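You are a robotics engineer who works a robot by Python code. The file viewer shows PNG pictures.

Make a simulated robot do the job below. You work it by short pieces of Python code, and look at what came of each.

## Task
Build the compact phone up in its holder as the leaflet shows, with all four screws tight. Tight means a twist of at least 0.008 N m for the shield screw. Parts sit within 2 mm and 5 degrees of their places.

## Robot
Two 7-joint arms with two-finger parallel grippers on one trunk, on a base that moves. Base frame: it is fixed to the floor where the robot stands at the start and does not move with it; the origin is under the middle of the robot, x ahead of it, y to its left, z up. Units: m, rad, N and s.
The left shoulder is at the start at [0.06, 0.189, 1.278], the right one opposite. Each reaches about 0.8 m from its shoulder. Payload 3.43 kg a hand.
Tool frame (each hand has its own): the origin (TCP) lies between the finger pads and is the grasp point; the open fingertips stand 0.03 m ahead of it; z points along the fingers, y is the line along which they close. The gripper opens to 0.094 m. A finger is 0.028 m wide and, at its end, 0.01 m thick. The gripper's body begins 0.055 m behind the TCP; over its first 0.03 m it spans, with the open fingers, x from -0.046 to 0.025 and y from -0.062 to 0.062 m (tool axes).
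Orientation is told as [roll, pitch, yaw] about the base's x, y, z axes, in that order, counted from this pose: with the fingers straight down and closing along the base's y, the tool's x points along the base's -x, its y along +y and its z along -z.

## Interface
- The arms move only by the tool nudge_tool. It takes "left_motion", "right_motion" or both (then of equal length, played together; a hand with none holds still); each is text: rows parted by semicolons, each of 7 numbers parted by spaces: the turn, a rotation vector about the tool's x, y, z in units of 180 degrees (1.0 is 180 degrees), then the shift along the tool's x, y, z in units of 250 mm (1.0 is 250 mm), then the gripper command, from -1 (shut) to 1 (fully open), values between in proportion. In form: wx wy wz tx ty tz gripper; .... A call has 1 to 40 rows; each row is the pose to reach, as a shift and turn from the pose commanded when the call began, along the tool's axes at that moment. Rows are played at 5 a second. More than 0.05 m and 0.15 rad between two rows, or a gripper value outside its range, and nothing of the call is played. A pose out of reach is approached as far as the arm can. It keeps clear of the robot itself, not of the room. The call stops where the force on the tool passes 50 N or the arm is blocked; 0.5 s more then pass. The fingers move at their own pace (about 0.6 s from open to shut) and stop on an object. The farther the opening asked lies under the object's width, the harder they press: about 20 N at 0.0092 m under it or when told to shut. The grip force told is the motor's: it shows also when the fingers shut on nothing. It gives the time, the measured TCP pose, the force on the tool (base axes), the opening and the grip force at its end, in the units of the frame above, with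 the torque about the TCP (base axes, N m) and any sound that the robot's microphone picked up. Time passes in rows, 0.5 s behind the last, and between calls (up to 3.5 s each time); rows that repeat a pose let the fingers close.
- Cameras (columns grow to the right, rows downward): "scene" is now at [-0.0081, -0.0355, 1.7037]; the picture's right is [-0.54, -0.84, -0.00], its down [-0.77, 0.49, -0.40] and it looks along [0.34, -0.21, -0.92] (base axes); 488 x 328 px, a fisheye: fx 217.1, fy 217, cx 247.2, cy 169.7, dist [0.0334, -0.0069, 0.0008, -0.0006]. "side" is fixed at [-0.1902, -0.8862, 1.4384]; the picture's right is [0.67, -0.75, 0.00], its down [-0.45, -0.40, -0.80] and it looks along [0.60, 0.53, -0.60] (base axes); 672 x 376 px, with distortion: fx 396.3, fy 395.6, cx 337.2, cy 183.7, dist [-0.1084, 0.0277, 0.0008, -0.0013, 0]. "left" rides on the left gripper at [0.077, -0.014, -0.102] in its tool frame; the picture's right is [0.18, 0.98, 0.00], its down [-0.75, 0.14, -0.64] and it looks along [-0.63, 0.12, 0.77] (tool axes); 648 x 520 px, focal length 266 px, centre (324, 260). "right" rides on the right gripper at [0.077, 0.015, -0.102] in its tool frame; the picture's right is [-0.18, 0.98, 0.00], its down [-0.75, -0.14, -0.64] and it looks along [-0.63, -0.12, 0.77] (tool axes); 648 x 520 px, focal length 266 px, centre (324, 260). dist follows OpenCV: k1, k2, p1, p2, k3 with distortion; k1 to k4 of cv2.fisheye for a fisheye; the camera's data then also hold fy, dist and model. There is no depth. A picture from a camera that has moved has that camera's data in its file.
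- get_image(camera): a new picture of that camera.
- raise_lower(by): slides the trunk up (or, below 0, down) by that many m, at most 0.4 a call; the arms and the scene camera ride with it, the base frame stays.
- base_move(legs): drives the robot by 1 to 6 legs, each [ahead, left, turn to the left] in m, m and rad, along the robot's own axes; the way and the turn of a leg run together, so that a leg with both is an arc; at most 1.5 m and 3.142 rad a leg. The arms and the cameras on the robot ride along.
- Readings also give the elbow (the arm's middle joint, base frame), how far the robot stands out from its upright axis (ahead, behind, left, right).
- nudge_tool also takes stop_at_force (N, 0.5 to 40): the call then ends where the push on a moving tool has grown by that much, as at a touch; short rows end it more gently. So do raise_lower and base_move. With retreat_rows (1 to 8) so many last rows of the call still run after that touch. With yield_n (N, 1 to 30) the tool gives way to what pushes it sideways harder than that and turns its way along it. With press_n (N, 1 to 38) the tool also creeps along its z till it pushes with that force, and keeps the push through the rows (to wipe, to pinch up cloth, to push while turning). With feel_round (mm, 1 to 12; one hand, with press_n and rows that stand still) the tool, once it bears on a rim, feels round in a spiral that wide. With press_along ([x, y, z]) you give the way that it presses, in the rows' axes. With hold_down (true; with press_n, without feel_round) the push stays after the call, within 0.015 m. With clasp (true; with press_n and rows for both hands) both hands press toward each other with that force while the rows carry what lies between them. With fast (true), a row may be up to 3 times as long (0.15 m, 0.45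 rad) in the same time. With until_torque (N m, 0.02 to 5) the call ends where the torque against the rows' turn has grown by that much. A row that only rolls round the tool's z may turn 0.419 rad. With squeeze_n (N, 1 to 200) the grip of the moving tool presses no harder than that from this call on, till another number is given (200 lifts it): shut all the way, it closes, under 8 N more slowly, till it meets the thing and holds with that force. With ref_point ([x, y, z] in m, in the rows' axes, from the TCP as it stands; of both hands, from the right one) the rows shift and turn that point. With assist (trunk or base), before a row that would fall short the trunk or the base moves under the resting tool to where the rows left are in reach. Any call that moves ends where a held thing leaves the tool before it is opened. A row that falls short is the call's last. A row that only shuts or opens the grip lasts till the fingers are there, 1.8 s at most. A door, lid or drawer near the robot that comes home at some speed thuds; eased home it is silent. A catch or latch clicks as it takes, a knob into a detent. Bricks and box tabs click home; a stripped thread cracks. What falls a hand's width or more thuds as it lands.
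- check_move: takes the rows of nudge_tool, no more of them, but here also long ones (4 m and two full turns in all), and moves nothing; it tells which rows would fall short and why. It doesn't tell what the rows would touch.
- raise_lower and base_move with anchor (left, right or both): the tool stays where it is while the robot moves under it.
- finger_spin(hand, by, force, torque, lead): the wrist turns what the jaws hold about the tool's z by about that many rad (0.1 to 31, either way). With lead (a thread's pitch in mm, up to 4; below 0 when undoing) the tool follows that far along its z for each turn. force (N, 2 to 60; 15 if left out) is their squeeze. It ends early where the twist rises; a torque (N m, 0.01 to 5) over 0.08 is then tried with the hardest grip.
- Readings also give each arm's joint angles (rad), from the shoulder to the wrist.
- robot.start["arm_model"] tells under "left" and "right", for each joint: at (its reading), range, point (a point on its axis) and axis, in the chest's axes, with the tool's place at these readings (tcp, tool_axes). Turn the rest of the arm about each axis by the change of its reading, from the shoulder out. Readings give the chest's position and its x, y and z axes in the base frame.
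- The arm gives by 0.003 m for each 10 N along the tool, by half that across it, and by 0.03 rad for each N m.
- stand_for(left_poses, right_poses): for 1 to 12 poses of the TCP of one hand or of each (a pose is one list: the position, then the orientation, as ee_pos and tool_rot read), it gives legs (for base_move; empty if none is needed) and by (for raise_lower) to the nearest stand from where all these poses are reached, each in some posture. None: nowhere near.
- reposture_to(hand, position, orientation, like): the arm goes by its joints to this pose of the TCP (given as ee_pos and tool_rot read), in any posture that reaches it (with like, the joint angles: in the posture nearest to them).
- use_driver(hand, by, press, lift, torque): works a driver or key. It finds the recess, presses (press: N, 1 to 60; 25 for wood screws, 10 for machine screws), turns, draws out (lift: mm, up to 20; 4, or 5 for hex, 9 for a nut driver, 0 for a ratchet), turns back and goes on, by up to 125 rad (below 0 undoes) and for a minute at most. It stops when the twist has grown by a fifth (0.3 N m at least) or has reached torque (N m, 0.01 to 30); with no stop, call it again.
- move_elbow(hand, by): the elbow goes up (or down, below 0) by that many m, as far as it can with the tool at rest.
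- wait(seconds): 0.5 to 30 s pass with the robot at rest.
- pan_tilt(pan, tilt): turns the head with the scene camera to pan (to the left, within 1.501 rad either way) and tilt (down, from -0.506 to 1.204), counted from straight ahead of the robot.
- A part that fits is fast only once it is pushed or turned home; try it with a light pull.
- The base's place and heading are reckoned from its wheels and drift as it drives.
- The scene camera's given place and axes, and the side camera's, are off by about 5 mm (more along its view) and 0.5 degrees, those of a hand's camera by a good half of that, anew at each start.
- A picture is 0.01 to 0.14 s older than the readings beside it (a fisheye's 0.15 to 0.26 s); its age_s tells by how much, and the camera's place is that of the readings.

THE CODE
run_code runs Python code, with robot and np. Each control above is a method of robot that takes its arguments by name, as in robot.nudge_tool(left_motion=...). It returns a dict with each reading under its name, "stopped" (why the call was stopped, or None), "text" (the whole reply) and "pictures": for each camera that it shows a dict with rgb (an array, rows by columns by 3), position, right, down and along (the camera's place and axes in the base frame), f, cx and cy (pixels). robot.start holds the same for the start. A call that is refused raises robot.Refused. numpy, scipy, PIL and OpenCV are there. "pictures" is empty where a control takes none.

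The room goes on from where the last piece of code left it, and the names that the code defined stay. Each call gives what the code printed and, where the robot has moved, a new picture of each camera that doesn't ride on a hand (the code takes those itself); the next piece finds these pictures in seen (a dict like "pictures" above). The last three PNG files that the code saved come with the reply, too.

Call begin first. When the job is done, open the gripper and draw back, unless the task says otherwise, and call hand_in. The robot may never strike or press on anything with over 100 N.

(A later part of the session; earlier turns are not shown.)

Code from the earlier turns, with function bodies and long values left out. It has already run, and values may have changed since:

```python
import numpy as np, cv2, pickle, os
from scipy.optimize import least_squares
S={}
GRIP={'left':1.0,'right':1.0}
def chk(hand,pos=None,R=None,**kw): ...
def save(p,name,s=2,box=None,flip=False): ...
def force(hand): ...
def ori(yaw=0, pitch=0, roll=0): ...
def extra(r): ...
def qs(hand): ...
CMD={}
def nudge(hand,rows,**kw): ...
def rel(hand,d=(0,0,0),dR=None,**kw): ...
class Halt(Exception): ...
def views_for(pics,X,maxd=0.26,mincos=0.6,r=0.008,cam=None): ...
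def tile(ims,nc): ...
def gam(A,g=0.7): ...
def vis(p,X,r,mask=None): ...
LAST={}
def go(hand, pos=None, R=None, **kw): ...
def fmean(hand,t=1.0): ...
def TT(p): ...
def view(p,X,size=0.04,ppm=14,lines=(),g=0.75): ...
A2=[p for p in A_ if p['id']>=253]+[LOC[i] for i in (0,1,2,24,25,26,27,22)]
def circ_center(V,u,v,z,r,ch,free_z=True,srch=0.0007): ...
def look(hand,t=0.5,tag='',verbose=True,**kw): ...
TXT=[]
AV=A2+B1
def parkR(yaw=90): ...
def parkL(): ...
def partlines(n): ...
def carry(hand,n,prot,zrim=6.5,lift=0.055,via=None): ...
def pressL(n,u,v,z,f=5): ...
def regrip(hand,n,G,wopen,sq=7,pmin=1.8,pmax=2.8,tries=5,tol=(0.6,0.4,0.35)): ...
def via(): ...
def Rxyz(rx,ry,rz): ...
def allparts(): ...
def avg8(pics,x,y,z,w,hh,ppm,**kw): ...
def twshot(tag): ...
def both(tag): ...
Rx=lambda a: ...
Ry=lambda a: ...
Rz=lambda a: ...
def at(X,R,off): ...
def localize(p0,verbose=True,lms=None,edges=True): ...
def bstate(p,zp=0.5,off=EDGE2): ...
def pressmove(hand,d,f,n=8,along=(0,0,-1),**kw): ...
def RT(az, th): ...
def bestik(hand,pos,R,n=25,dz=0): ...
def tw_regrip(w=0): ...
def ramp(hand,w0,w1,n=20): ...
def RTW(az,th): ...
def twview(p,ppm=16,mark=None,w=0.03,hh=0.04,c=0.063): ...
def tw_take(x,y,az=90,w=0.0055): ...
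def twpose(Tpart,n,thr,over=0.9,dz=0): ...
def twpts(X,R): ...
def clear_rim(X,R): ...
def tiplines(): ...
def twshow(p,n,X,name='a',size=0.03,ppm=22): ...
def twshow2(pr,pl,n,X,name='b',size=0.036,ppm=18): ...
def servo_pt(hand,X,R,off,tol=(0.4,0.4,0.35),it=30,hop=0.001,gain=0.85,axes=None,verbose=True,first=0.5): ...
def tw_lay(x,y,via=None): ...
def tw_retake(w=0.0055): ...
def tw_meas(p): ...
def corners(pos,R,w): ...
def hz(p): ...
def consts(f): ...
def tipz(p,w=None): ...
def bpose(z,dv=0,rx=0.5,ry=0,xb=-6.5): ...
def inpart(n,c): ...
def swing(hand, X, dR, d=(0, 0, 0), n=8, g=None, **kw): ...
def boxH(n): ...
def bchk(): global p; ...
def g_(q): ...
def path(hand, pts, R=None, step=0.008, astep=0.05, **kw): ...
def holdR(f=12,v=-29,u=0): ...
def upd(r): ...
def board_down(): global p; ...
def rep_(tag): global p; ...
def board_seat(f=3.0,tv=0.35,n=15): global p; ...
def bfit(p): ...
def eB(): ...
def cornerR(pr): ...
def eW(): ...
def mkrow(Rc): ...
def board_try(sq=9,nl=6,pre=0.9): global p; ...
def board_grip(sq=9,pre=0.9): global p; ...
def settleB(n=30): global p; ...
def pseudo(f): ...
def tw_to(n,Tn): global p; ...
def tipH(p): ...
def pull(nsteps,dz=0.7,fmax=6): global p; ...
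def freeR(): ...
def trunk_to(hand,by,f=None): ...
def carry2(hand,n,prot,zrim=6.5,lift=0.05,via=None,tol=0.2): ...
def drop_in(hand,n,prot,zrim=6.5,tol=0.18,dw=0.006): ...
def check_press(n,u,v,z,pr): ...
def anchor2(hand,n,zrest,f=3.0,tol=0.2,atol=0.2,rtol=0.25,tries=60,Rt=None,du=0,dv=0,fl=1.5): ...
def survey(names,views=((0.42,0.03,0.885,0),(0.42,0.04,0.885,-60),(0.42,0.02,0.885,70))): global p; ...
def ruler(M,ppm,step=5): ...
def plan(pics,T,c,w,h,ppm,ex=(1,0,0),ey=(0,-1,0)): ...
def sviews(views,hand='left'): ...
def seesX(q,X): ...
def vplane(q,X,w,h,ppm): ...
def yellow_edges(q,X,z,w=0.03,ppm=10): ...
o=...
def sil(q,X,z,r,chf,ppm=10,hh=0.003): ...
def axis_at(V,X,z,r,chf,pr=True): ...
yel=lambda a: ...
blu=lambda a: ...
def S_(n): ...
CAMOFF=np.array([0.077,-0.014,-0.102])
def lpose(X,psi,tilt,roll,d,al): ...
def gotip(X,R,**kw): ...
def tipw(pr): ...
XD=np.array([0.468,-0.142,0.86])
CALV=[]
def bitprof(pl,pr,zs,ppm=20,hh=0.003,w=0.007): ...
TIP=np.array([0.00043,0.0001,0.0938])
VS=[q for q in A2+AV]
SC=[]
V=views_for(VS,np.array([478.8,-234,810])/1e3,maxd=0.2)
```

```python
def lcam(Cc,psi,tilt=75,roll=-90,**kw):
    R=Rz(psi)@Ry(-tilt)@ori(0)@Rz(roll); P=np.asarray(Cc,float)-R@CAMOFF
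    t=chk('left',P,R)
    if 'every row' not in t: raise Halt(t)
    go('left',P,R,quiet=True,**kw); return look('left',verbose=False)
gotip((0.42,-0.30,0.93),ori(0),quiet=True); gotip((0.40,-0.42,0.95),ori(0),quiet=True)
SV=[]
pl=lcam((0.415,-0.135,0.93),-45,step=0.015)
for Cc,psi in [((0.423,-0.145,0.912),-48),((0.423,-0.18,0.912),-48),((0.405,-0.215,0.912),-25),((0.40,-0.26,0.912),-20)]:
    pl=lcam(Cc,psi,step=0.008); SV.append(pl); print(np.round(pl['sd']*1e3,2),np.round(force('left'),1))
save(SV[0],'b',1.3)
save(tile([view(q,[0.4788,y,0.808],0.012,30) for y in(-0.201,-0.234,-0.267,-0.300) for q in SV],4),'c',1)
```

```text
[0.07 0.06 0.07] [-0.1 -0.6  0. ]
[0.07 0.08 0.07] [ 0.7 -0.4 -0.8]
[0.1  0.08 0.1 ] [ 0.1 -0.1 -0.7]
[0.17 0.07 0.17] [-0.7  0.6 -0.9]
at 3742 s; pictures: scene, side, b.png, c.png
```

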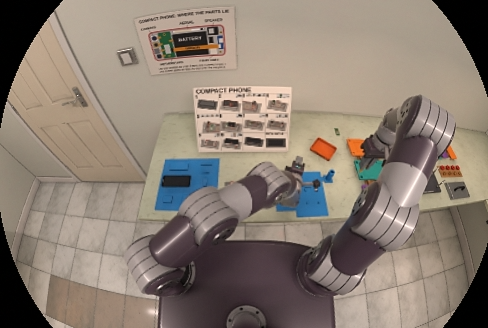

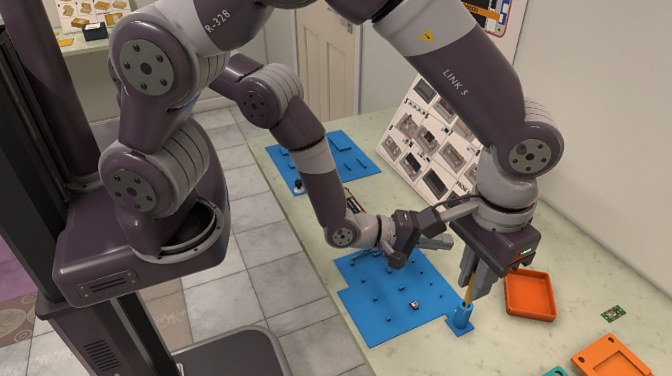

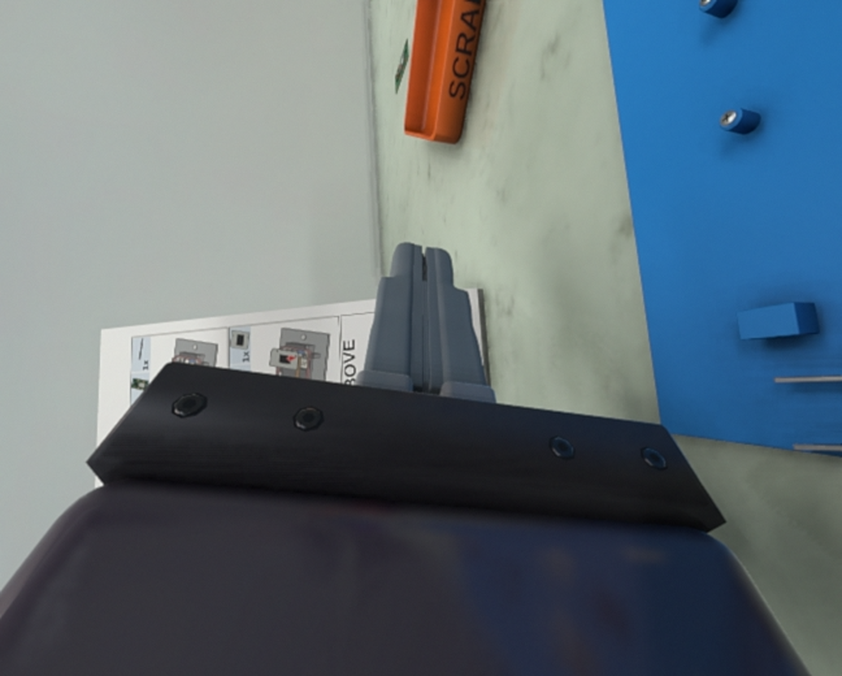

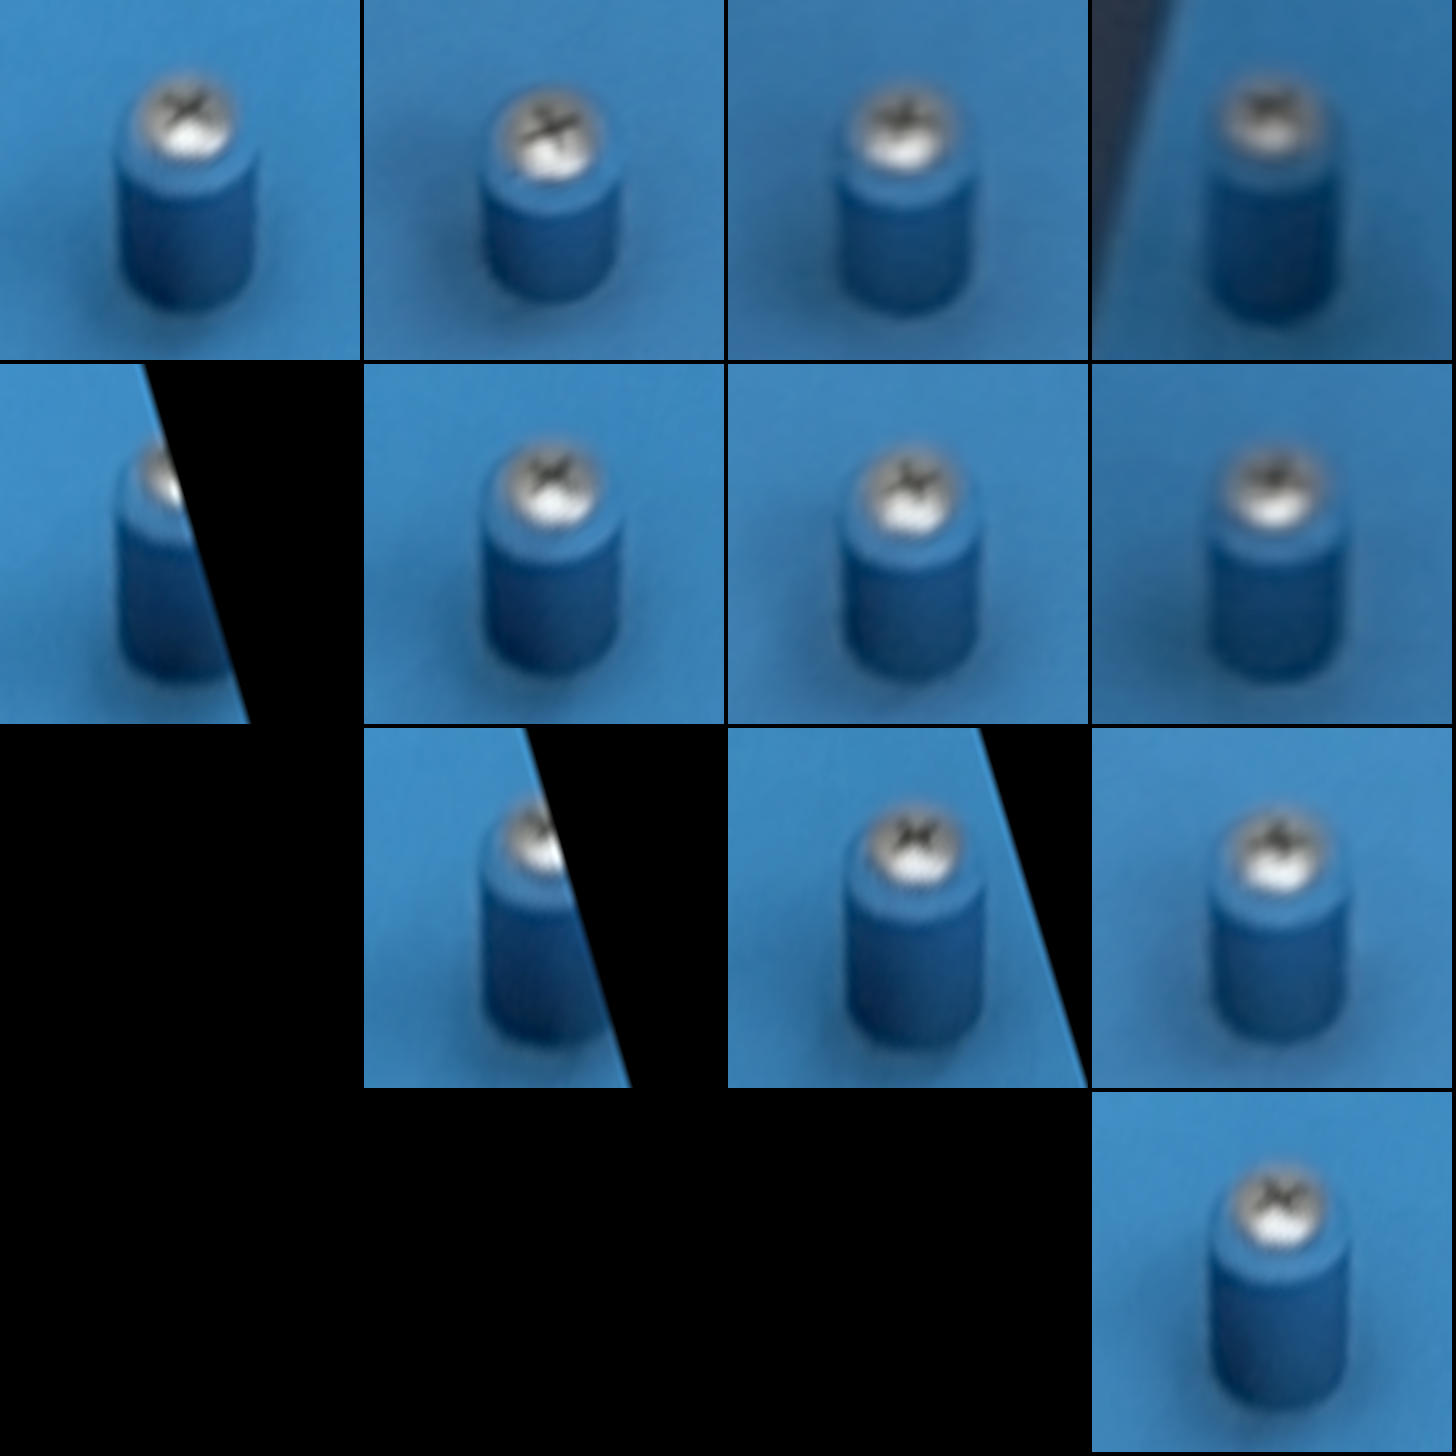

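```python
def post_c(V,x,y,z=0.8063):
    M=[];b=[];W=[]
    for q in V:
        X=np.array([x,y,z])
        if not vis(q,X,0.004,q.get('mask'))[0] or np.linalg.norm(q['position']-X)>0.2: continue
        A,ex=vplane(q,X-[0,0,0.0015],0.008,0.0015,30); a=A.astype(float).mean(0).sum(1)
        bg=np.linspace(a[:20].mean(),a[-20:].mean(),len(a)); d=bg-a; th=np.median(d[90:150])*0.5; i=np.where(d>th)[0]
        M.append(ex[:2]); b.append(((i[0]+i[-1])/2-(len(a)-1)/2)/30); W.append((i[-1]-i[0])/30)
    M=np.array(M); b=np.array(b); s=least_squares(lambda s:(M@s-b)*10,[0,0],loss='cauchy').x
    print(np.round(s+[x*1e3,y*1e3],2),np.round(M@s-b,2),np.round(np.median(W),2)); return s/1e3+[x,y]
SC=[post_c(SV+A2[::1],0.4788,y) for y in(-0.201,-0.234,-0.267,-0.300)]
save(tile([ruler(gam(plan([q],np.eye(4),(*(SC[0]*1e3),z),7,7,50,ex=(0,-1,0),ey=(-1,0,0))),50,1) for z in(809.8,811) for q in SV],4),'c',1)
```

```text
[ 478.64 -201.07] [-0.01 -0.03  0.17  0.08 -0.07 -0.15  0.01  0.02] 4.8
[ 478.75 -234.13] [-0.08  0.07 -0.04  0.19 -0.05 -0.02 -0.03  0.13] 4.78
[ 478.85 -267.05] [-0.14  0.05  0.02  0.02 -0.09 -0.15  0.02  0.06] 4.83
[ 478.89 -300.04] [-0.19  0.08  0.01  0.03 -0.07] 4.77
at 3742 s; pictures: c.png
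```

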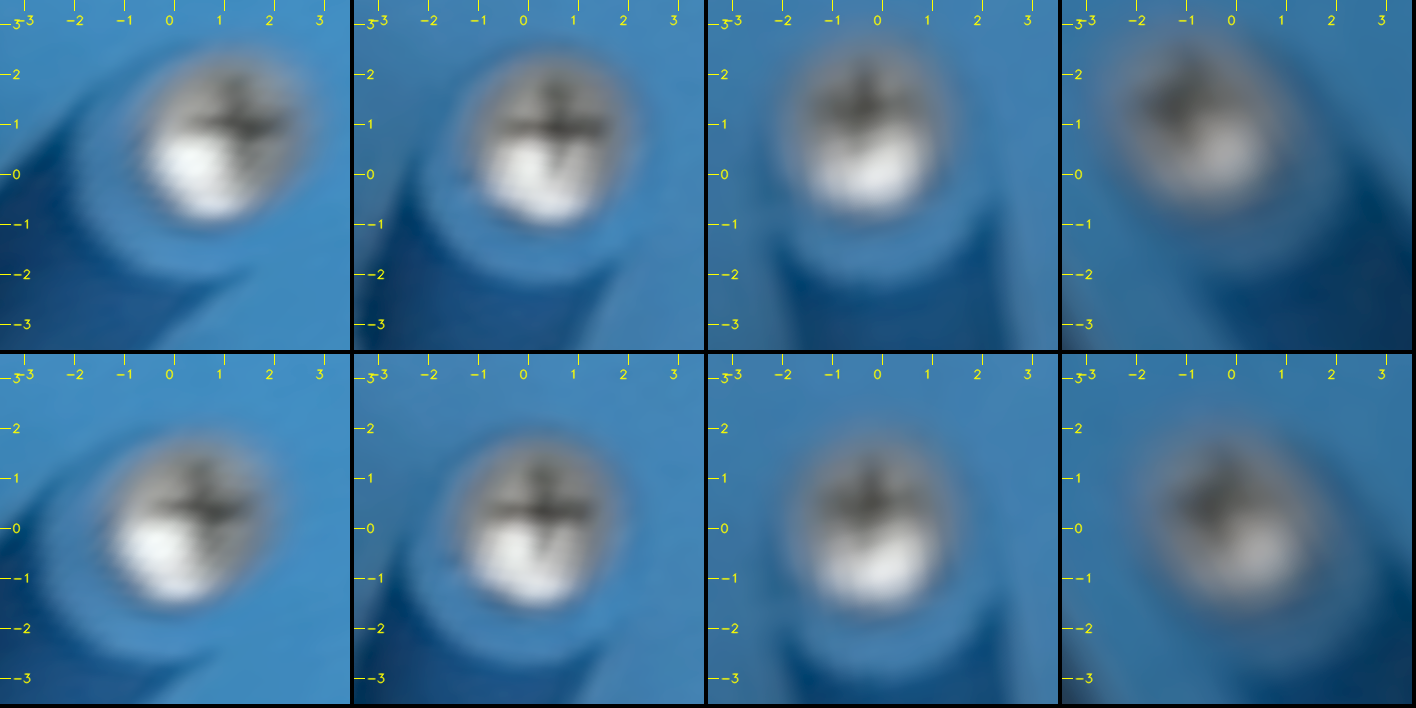

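```python
SC=[np.array([0.4788,y]) for y in(-0.20105,-0.23407,-0.26705,-0.30005)]
lcam((0.40,-0.20,0.93),-35,step=0.015); pl=lcam((0.40,-0.12,0.93),-45,step=0.015)
gotip((0.42,-0.30,0.93),ori(0),quiet=True); gotip(np.r_[SC[0]+[0,-0.03],0.85],ori(0),quiet=True); gotip(np.r_[SC[0],0.825],ori(0),step=0.01,quiet=True)
pr=look('right',verbose=False); gotip(np.r_[SC[0],0.815],ori(0),step=0.003,quiet=True)
pr=servo_pt('right',np.r_[SC[0],0.8135],ori(0),TIP,tol=(0.2,0.2,0.5),it=60,hop=0.001)
def duo(X,pr=None,size=0.014,ppm=40,name='c'):
    pl=look('left',0,verbose=False); pr=LAST['right'] if pr is None else pr
    A=np.hstack([view(pl,X,size,ppm),view(pr,X,size,ppm)])
    if name: save(A,name,1)
    return A
duo(np.r_[SC[0],0.811]); print(np.round(tipw(pr)*1e3,2))
```

```text
servo_pt it 32 ok err [-0.08  0.18  0.08] F [ 0.4 -0.4  1.1]
[ 478.72 -200.87  813.58]
at 3774 s; pictures: scene, side, c.png
```

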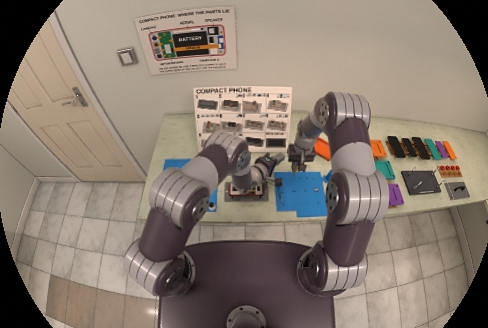

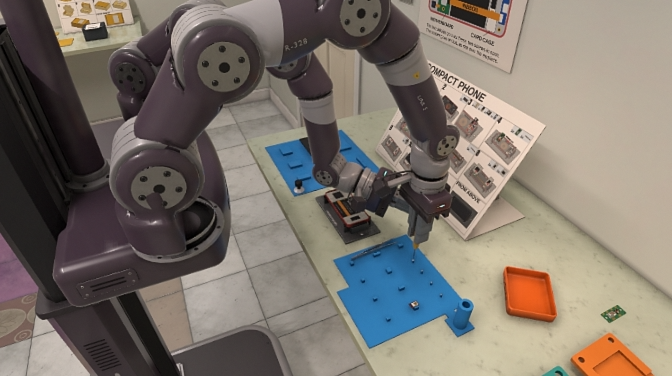

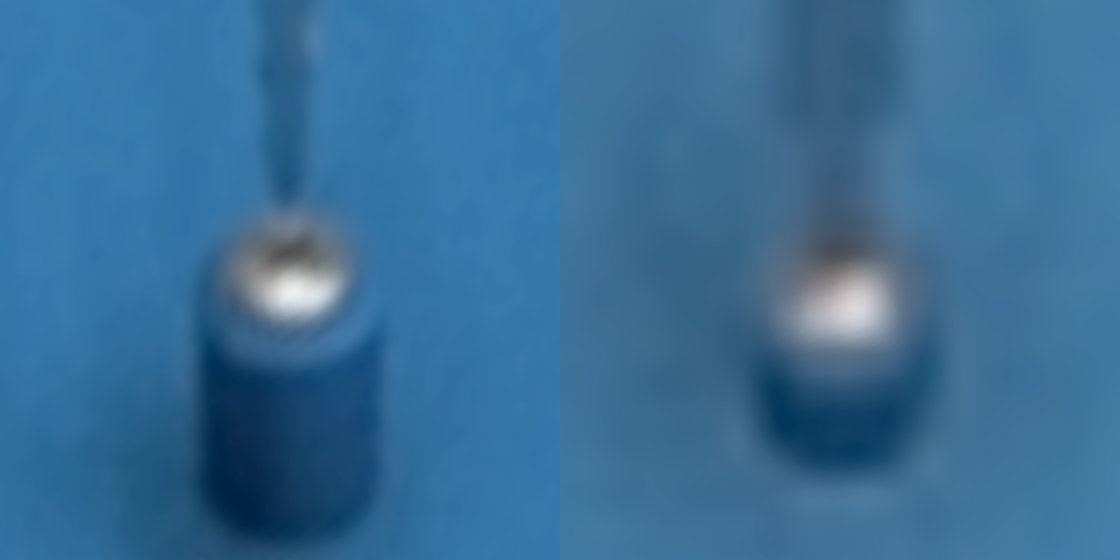

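```python
def st(tag=''):
    global pr
    F=fmean('right',0.6); pr=look('right',0,verbose=False); print(tag,'tip',np.round(tipw(pr)*1e3,2),'F',np.round(F,2),'Tq',S['right_wrist_torque']); return F
IM=[]
for by in(-0.0018,-0.001):
    r=trunk_to('right',by); e=extra(r); F=st(str(by)+str(e)); IM.append(duo(np.r_[SC[0],0.811],name=None))
    if F[2]>1.5: break
save(np.vstack(IM),'c',1)
```

```text
-0.0018[] tip [ 478.65 -200.53  811.65] F [-0.19 -0.05 -0.27] Tq [0.01, 0.0, 0.01]
-0.001[] tip [ 478.56 -201.13  810.93] F [0.06 0.19 0.95] Tq [0.0, -0.03, -0.06]
at 3776 s; pictures: scene, side, c.png
```

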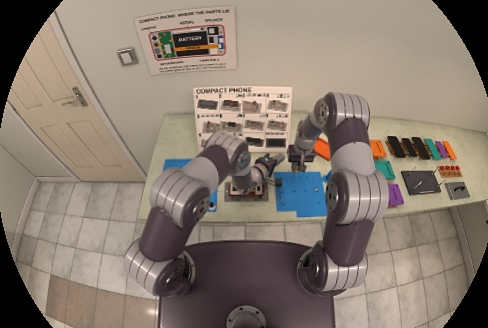

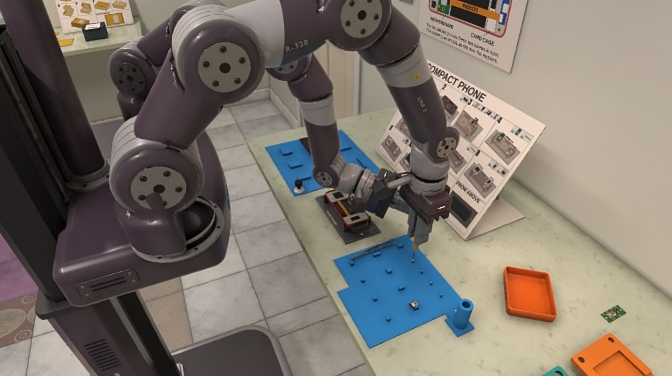

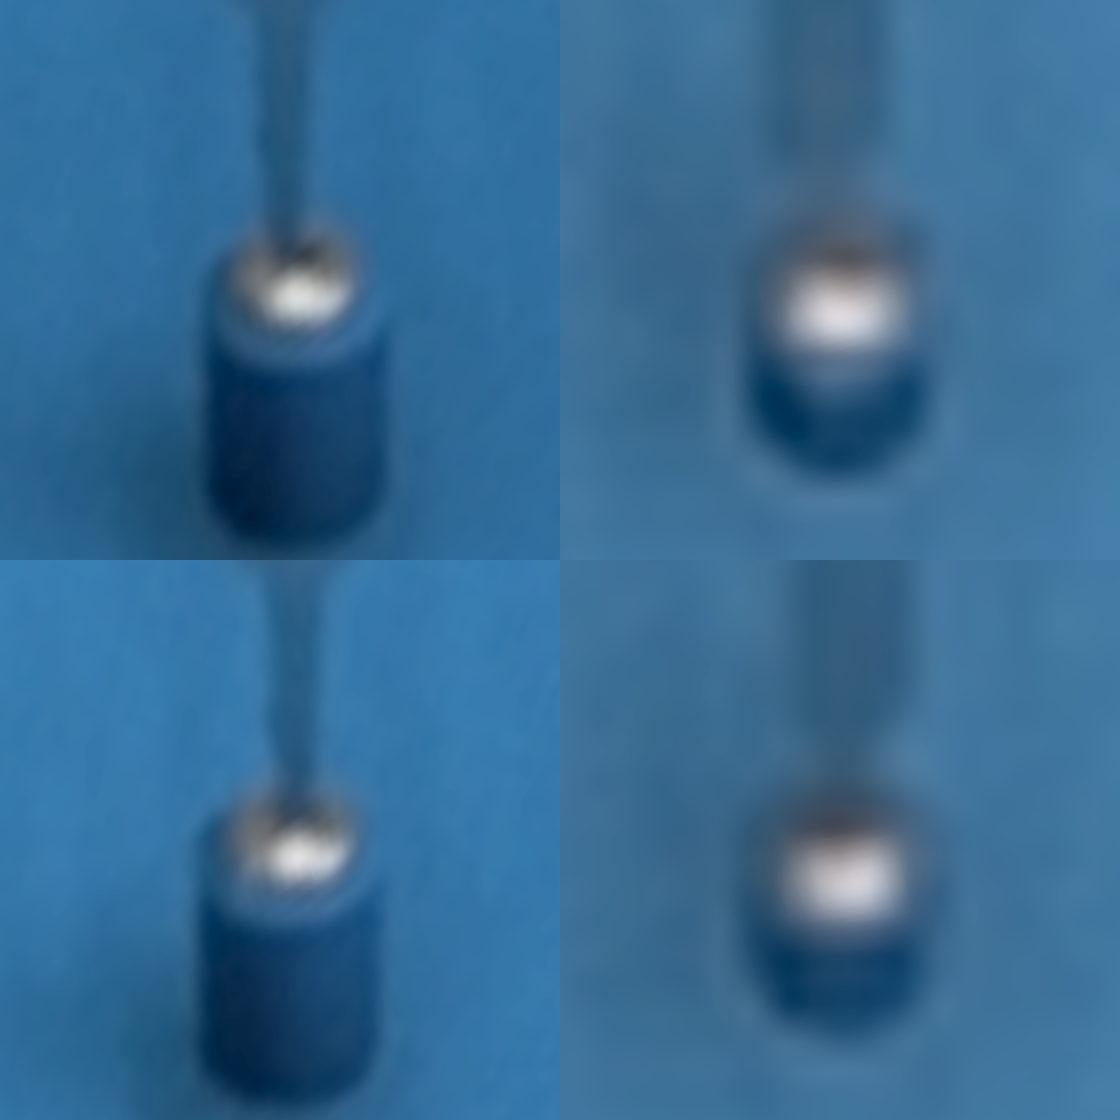

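```python
IM=[]
r=trunk_to('right',-0.0006); F=st('press '+str(extra(r))); IM.append(duo(np.r_[SC[0],0.812],name=None,ppm=30))
r=trunk_to('right',0.0025); F=st('up '+str(extra(r))); IM.append(duo(np.r_[SC[0],0.812],name=None,ppm=30))
r=trunk_to('right',0.004); F=st('up '+str(extra(r))); IM.append(duo(np.r_[SC[0],0.812],name=None,ppm=30))
save(np.vstack(IM),'c',1)
```

```text
press [] tip [ 478.58 -201.13  810.88] F [-0.22 -0.45  2.86] Tq [-0.02, 0.02, 0.01]
up [] tip [ 478.61 -200.64  811.8 ] F [ 0.1   0.1  -0.08] Tq [-0.02, 0.01, 0.02]
up [] tip [ 478.58 -200.66  816.01] F [-0.12  0.3  -0.25] Tq [0.02, -0.01, 0.02]
at 3780 s; pictures: scene, side, c.png
```

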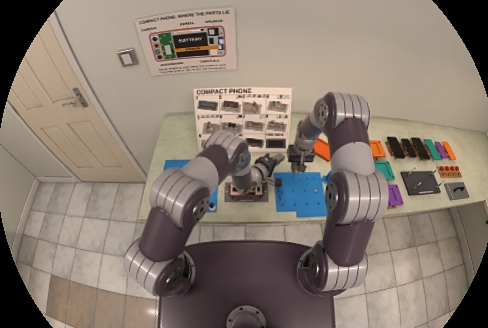

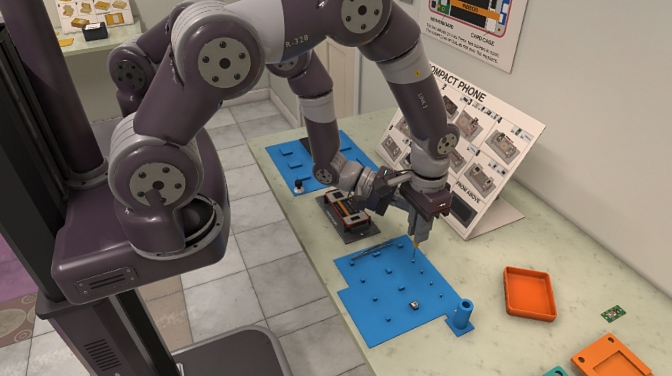

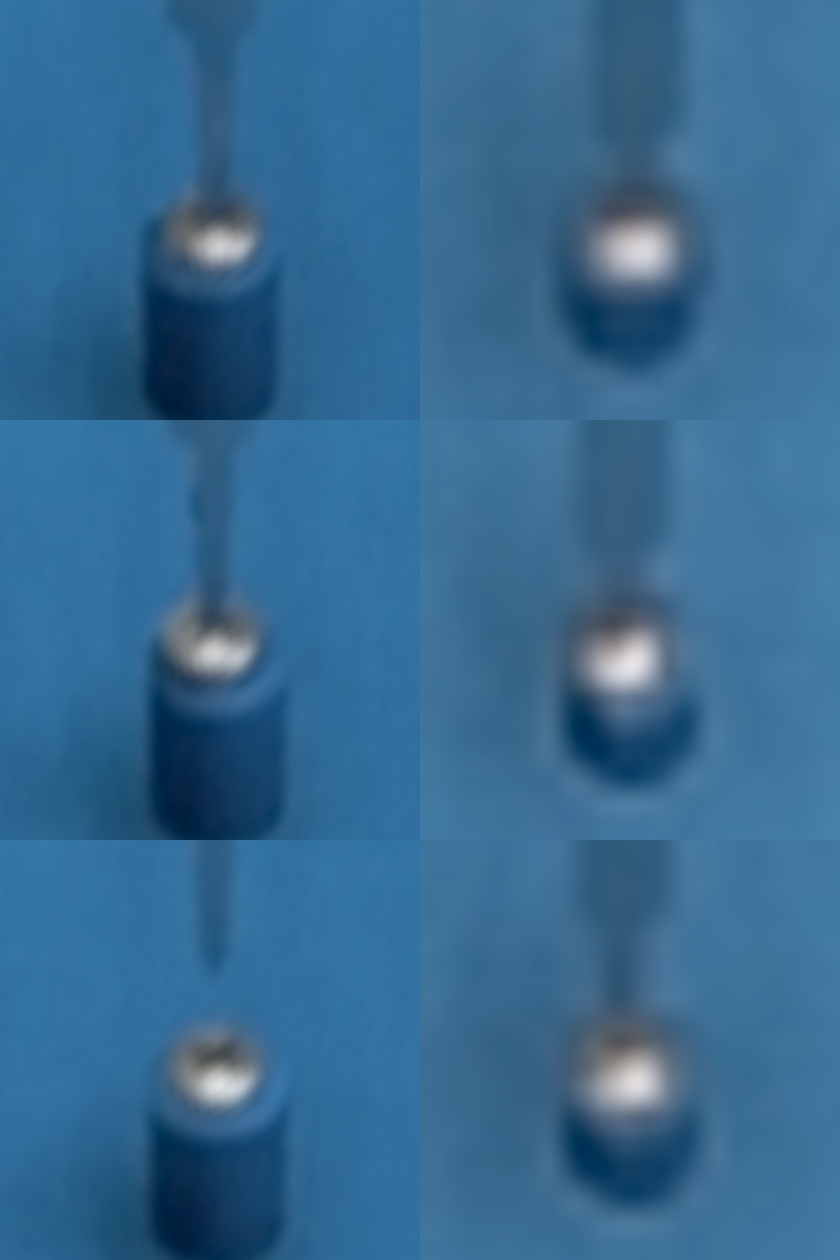

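```python
def tip_now(t=0):
    global pr
    pr=look('right',t,verbose=False); return tipw(pr)*1e3
tgt=np.r_[SC[0],0.819]
for rep in range(5):
    x=tip_now(0.5); e=tgt-x/1e3; c,Rc=CMD['right']
    row=lambda q:np.r_[0,0,0,Rc.T@(q-c)/0.25,GRIP['right']]
    nudge('right',[row(c+e+[0,0,0.001]),row(c+e)])
    L_=[tip_now()-tgt*1e3]
    for by in(-0.0003,0.0003,-0.002,0.002,-0.001,0.001):
        trunk_to('right',by); L_.append(tip_now()-tgt*1e3)
    print(' | '.join('%5.2f %5.2f %5.2f'%tuple(v) for v in L_))
```

```text
1.04  0.11  0.10 |  1.18 -0.03  0.01 |  1.23 -0.05 -0.02 |  1.07  0.25 -1.60 |  1.29 -0.32  0.01 |  1.20  0.08 -0.23 |  1.21 -0.26 -0.53
-0.05 -0.55 -0.31 | -0.04 -0.37  0.07 | -0.02 -0.11 -0.13 | -0.03  0.23 -2.58 | -0.06 -0.60 -0.09 |  0.09 -0.19 -0.23 |  0.08 -0.27  0.10
 0.09 -0.58  0.52 |  0.57 -0.19  0.22 |  0.49 -0.22  0.28 |  0.20  0.05 -1.75 |  0.48 -0.51  0.10 |  0.41  0.06 -0.00 |  0.40  0.06 -0.08
 0.35  0.16  0.96 |  0.35 -0.39  0.81 |  0.34 -0.35  0.83 |  0.20 -0.06 -0.51 |  0.21 -0.15  1.08 |  0.25 -0.07  1.02 |  0.30 -0.07  0.99
 0.34 -0.27  0.67 |  0.21 -0.74 -0.21 |  0.18 -0.46 -0.40 |  0.15 -0.10 -1.81 |  0.01 -0.78 -0.18 | -0.06 -0.38 -0.49 | -0.12 -0.47 -0.29
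at 3804 s; pictures: scene, side
```

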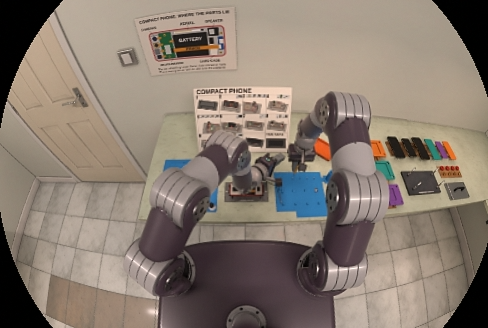

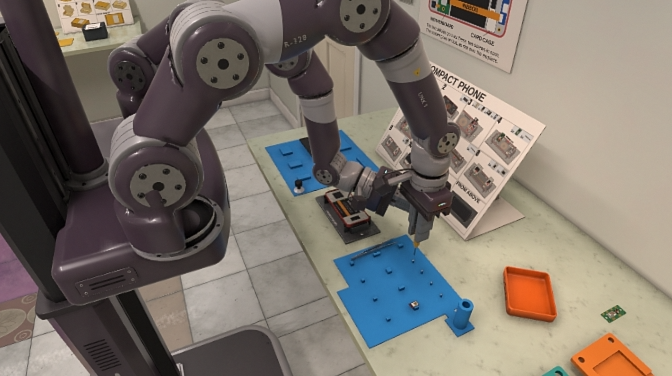

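```python
gotip((0.462,-0.217,0.82),ori(0),step=0.005,quiet=True); tip_now(0.5)
def vrows(dz,n,pad=0):
    c,Rc=CMD['right']; rows=[np.r_[0,0,0,Rc.T@np.array([0,0,dz*i/n])/0.25,GRIP['right']] for i in range(1,n+1)]; return rows+[rows[-1]]*pad
for name,n_,pad in [('1row',1,0),('10rows',10,0),('3+20',3,20)]:
    L_=[tip_now(0.5)]
    for rep in range(5):
        for dz in(0.005,-0.005):
            nudge('right',vrows(dz,n_,pad)); L_.append(tip_now(0))
    L_=np.array(L_); D_=np.diff(L_,axis=0); print(name,'up',np.round(D_[0::2,:2].T,2).tolist(),'down',np.round(D_[1::2,:2].T,2).tolist(),'sd pos',np.round(L_[:,:2].std(0),2))
x0=tip_now(0)
for t in(0.5,1,2): print(np.round(tip_now(t)-x0,2))
```

```text
1row up [[0.1, -1.34, 0.64, 0.25, -0.75], [-0.73, 0.15, -0.88, 0.22, 0.4]] down [[-0.04, 0.53, -0.11, 0.89, -0.02], [-0.74, 1.5, 0.52, 0.33, -0.87]] sd pos [0.53 0.66]
10rows up [[-0.29, -0.1, 0.6, 0.83, -0.09], [0.4, 0.12, -0.63, 1.11, -0.66]] down [[-0.08, -0.13, -0.38, -0.78, 0.39], [-0.48, 0.39, -0.54, 0.06, -0.16]] sd pos [0.29 0.36]
3+20 up [[-0.12, -0.04, 0.97, -1.34, -0.2], [-0.43, -0.73, -0.47, 1.09, 0.69]] down [[-0.28, -0.23, 0.0, 1.02, -0.12], [1.13, 0.59, -0.23, -0.13, 0.01]] sd pos [0.38 0.63]
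[ 0.01  0.01 -0.02]
[ 0.01  0.02 -0.  ]
[ 0.02 -0.03 -0.02]
at 3886 s; pictures: scene, side
```

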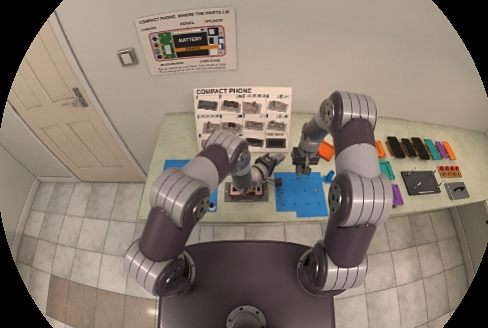

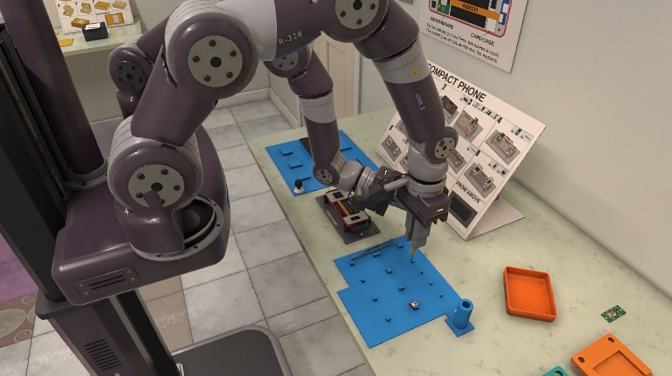

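```python
for rep in range(3):
    nudge('right',vrows(0.001,1)+vrows(0,1)); x0=tip_now(0); L_=[]
    for by in [-0.0005]*5+[0.0005]*10+[-0.0005]*5:
        trunk_to('right',by); L_.append(tip_now()-x0)
    print(np.array2string(np.round(np.array(L_).T,2),max_line_width=200,precision=2,suppress_small=True))
```

```text
[[-0.09 -0.08 -0.15 -0.07 -0.06 -0.12 -0.07 -0.09 -0.3  -0.31 -0.3  -0.27 -0.29 -0.35 -0.41 -0.44 -0.35 -0.48 -0.45 -0.58]
 [ 0.31  0.29  0.52  0.32 -0.17  0.    0.26  0.29 -0.21  0.06  0.18  0.42  0.23 -0.37 -0.14 -0.17 -0.03  0.16  0.14  0.38]
 [-0.86 -0.85 -2.   -1.94 -2.44 -3.13 -2.49 -2.35 -0.71 -0.9  -0.71 -0.05  0.11  0.99  1.72  1.72  1.42  0.56  0.55 -0.57]]
[[ 0.62  0.66  0.62  0.47  0.59  0.59  0.57  0.53  0.51  0.46  0.52  0.46  0.41  0.41  0.4   0.42  0.44  0.38  0.28  0.35]
 [ 0.37  0.22 -0.35  0.15  0.18  0.19  0.16  0.45  0.26 -0.29 -0.08 -0.05  0.23  0.42  0.49  0.49  0.43  0.3  -0.22  0.21]
 [-0.45 -0.73 -1.6  -3.   -2.97 -2.96 -2.73 -2.08 -1.86 -0.94 -0.3  -0.12  0.62  1.37  1.39  1.4   1.38  1.22  0.32 -1.  ]]
[[-0.16 -0.02 -0.09 -0.01 -0.1  -0.14 -0.1  -0.15 -0.18 -0.36 -0.35 -0.4  -0.47 -0.43 -0.45 -0.54 -0.68 -0.62 -0.6  -0.65]
 [ 0.4   0.34  0.63  0.5  -0.05  0.17  0.32  0.38  0.61 -0.02  0.28  0.43  0.49  0.74  0.65  0.08  0.33  0.35  0.41  0.65]
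 [-0.62 -0.95 -1.75 -2.06 -2.97 -3.09 -2.26 -2.23 -1.38 -0.4  -0.61  0.17  0.24  1.03  1.28  1.99  0.82  0.89  0.57 -0.26]]
at 3920 s; pictures: scene, side
```

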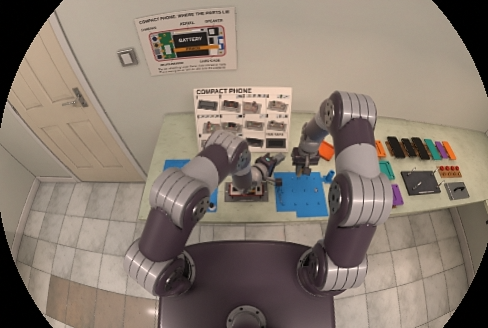

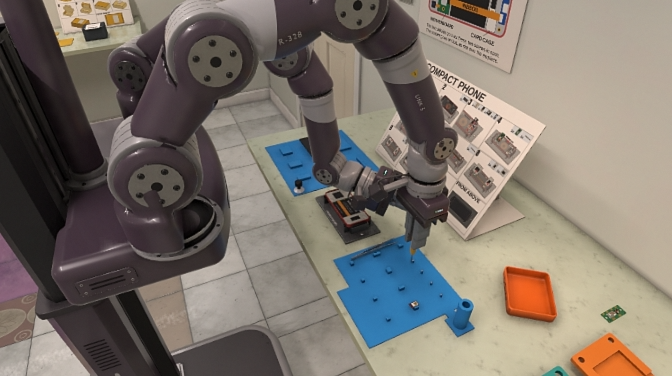

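```python
def recentre(X,fz=1.5,tolF=0.35,tries=25,zrec=810.9,t=1.0):
    # tip in the recess: take the side load out
    for k in range(tries):
        F=fmean('right',t); x=tip_now(0); e=x[:2]-X*1e3
        inn=abs(x[2]-zrec)<0.25 and np.hypot(*e)<0.55
        if inn and np.hypot(*F[:2])<tolF and 0.3<F[2]<fz+2.5:
            print('  centred after',k,'tip',np.round(x,2),'F',np.round(F,2)); return True
        if not inn and F[2]>0.5 and np.hypot(*e)>0.6: print('  off the recess',np.round(x,2),np.round(F,2)); return False
        d=np.r_[F[:2]*0.42*0.6-(0 if inn else e*0.6),np.clip((F[2]-fz)*0.25-(0 if inn else x[2]-zrec),-1,1)]*1e-3
        c,Rc=CMD['right']; nudge('right',[np.r_[0,0,0,Rc.T@d/0.25,GRIP['right']]])
    print('  not centred',np.round(x,2),np.round(F,2)); return False
def into_recess(X,R,ztop=811.7):
    servo_pt('right',np.r_[X,(ztop+1.6)/1e3],R,TIP,tol=(0.25,0.25,0.5),it=60,hop=0.001)
    for k in range(5):
        x=tip_now(0); trunk_to('right',-min(max(x[2]-(ztop-0.8)+0.3,0.4),2.6)/1e3); F=st('  down')
        if F[2]>0.8: break
    return F
gotip(np.r_[SC[0],0.82],ori(0),step=0.01,quiet=True); tip_now(0.5); gotip(np.r_[SC[0],0.815],ori(0),step=0.003,quiet=True)
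F=into_recess(SC[0],ori(0))
ok=recentre(SC[0])
IM=[duo(np.r_[SC[0],0.812],name=None,ppm=30)]
if ok:
    trunk_to('right',0.015); st('up'); IM+=[duo(np.r_[SC[0],0.812],name=None,ppm=30),duo(tipw(pr),name=None,ppm=30)]
save(np.vstack(IM),'c',1)
```

```text
servo_pt it 20 ok err [ 0.13 -0.   -0.09] F [ 0.8 -0.8  0.5]
  down tip [ 478.97 -201.21  810.89] F [-0.32  0.34  1.02] Tq [0.0, 0.01, 0.01]
  centred after 0 tip [ 478.92 -201.22  810.93] F [0.03 0.05 1.12]
up tip [ 478.65 -201.49  825.16] F [ 0.17  0.04 -0.16] Tq [-0.05, -0.04, 0.0]
at 3940 s; pictures: scene, side, c.png
```

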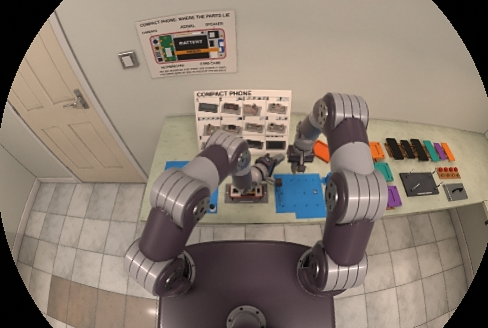

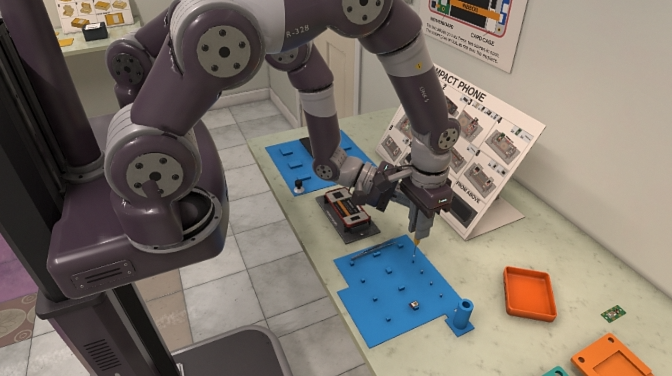

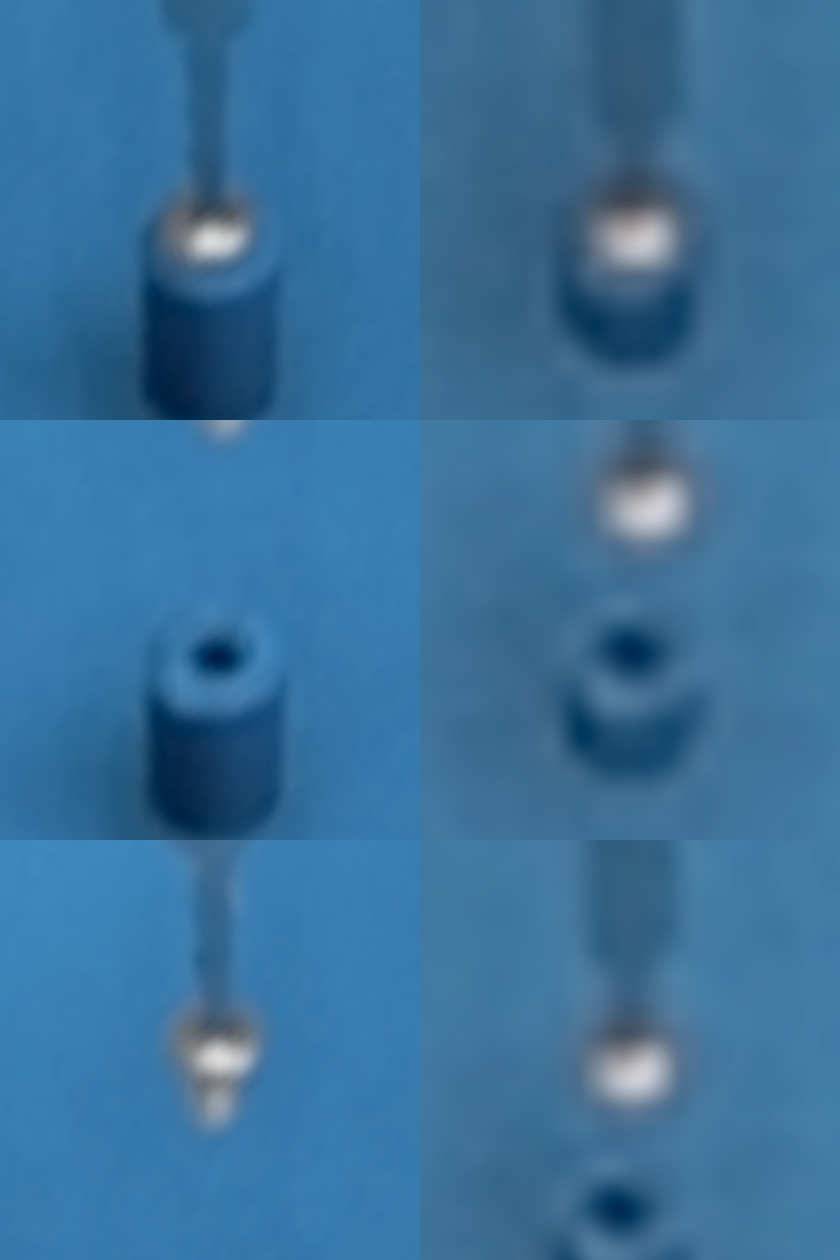

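```python
pl=LAST['left']; Tl=TT(pl); XCU=pl['position']+0.066*(Tl[:3,:3]@np.array([-np.sin(np.radians(8)),0,np.cos(np.radians(8))])); print(XCU)
gotip(np.r_[SC[0],XCU[2]],ori(0),step=0.006,quiet=True); gotip(XCU,ori(0),step=0.004,quiet=True)
pr=look('right',verbose=False); pl=look('left',0,verbose=False); print(np.round(pr['sd']*1e3,2))
A,ex=vplane(pl,tipw(pr),0.014,0.014,60); save(ruler(gam(A),60,1),'c',1)
```

```text
[ 0.4574 -0.1561  0.9256]
  >> heard: thud
  localize: weak fix [0.2  0.19 0.54]
[0.2  0.19 0.54]
at 3947 s; pictures: scene, side, c.png
```

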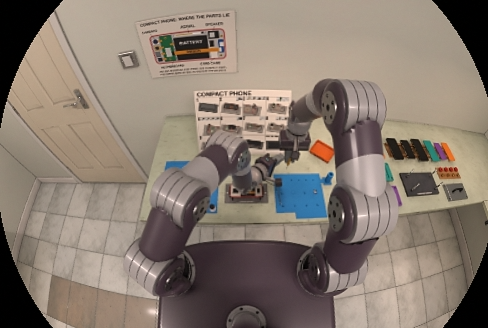

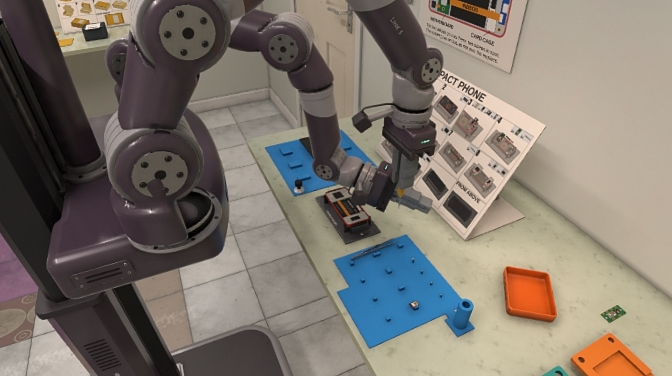

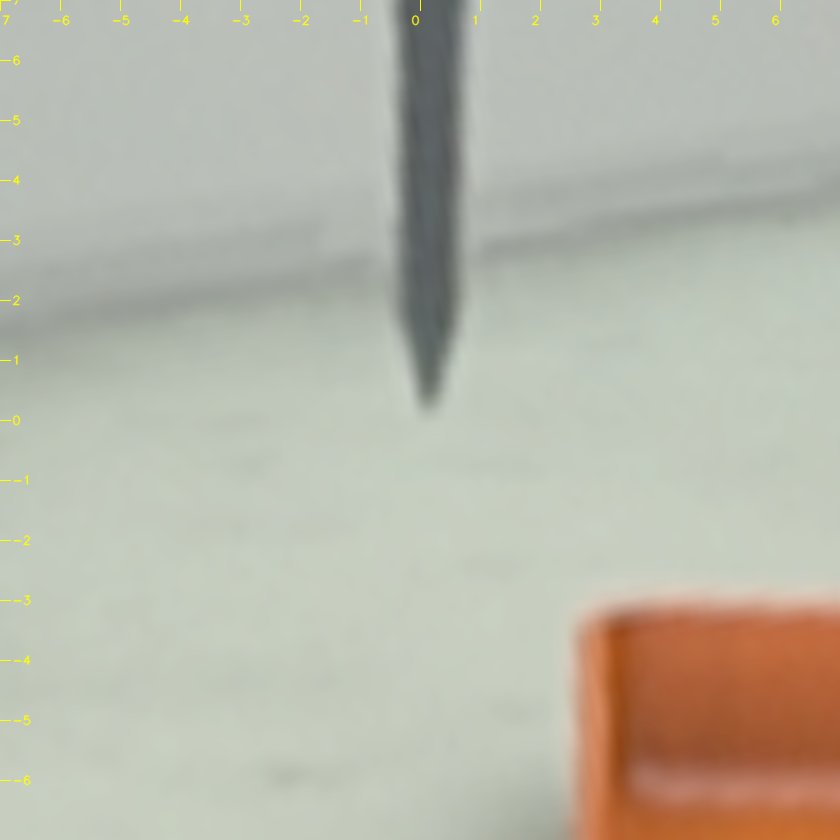

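```python
print([(t,[l for l in x.split('\n') if 'heard' in l]) for t,x in TXT[-6:]])
save(pl,'b',1.6); save(pr,'c',1.8,flip=True)
```

```text
[(3938.0, []), (3938.9, []), (3939.5, []), (3943.3, []), (3946.2, ['heard: thud']), (3946.7, [])]
at 3947 s; pictures: b.png, c.png
```

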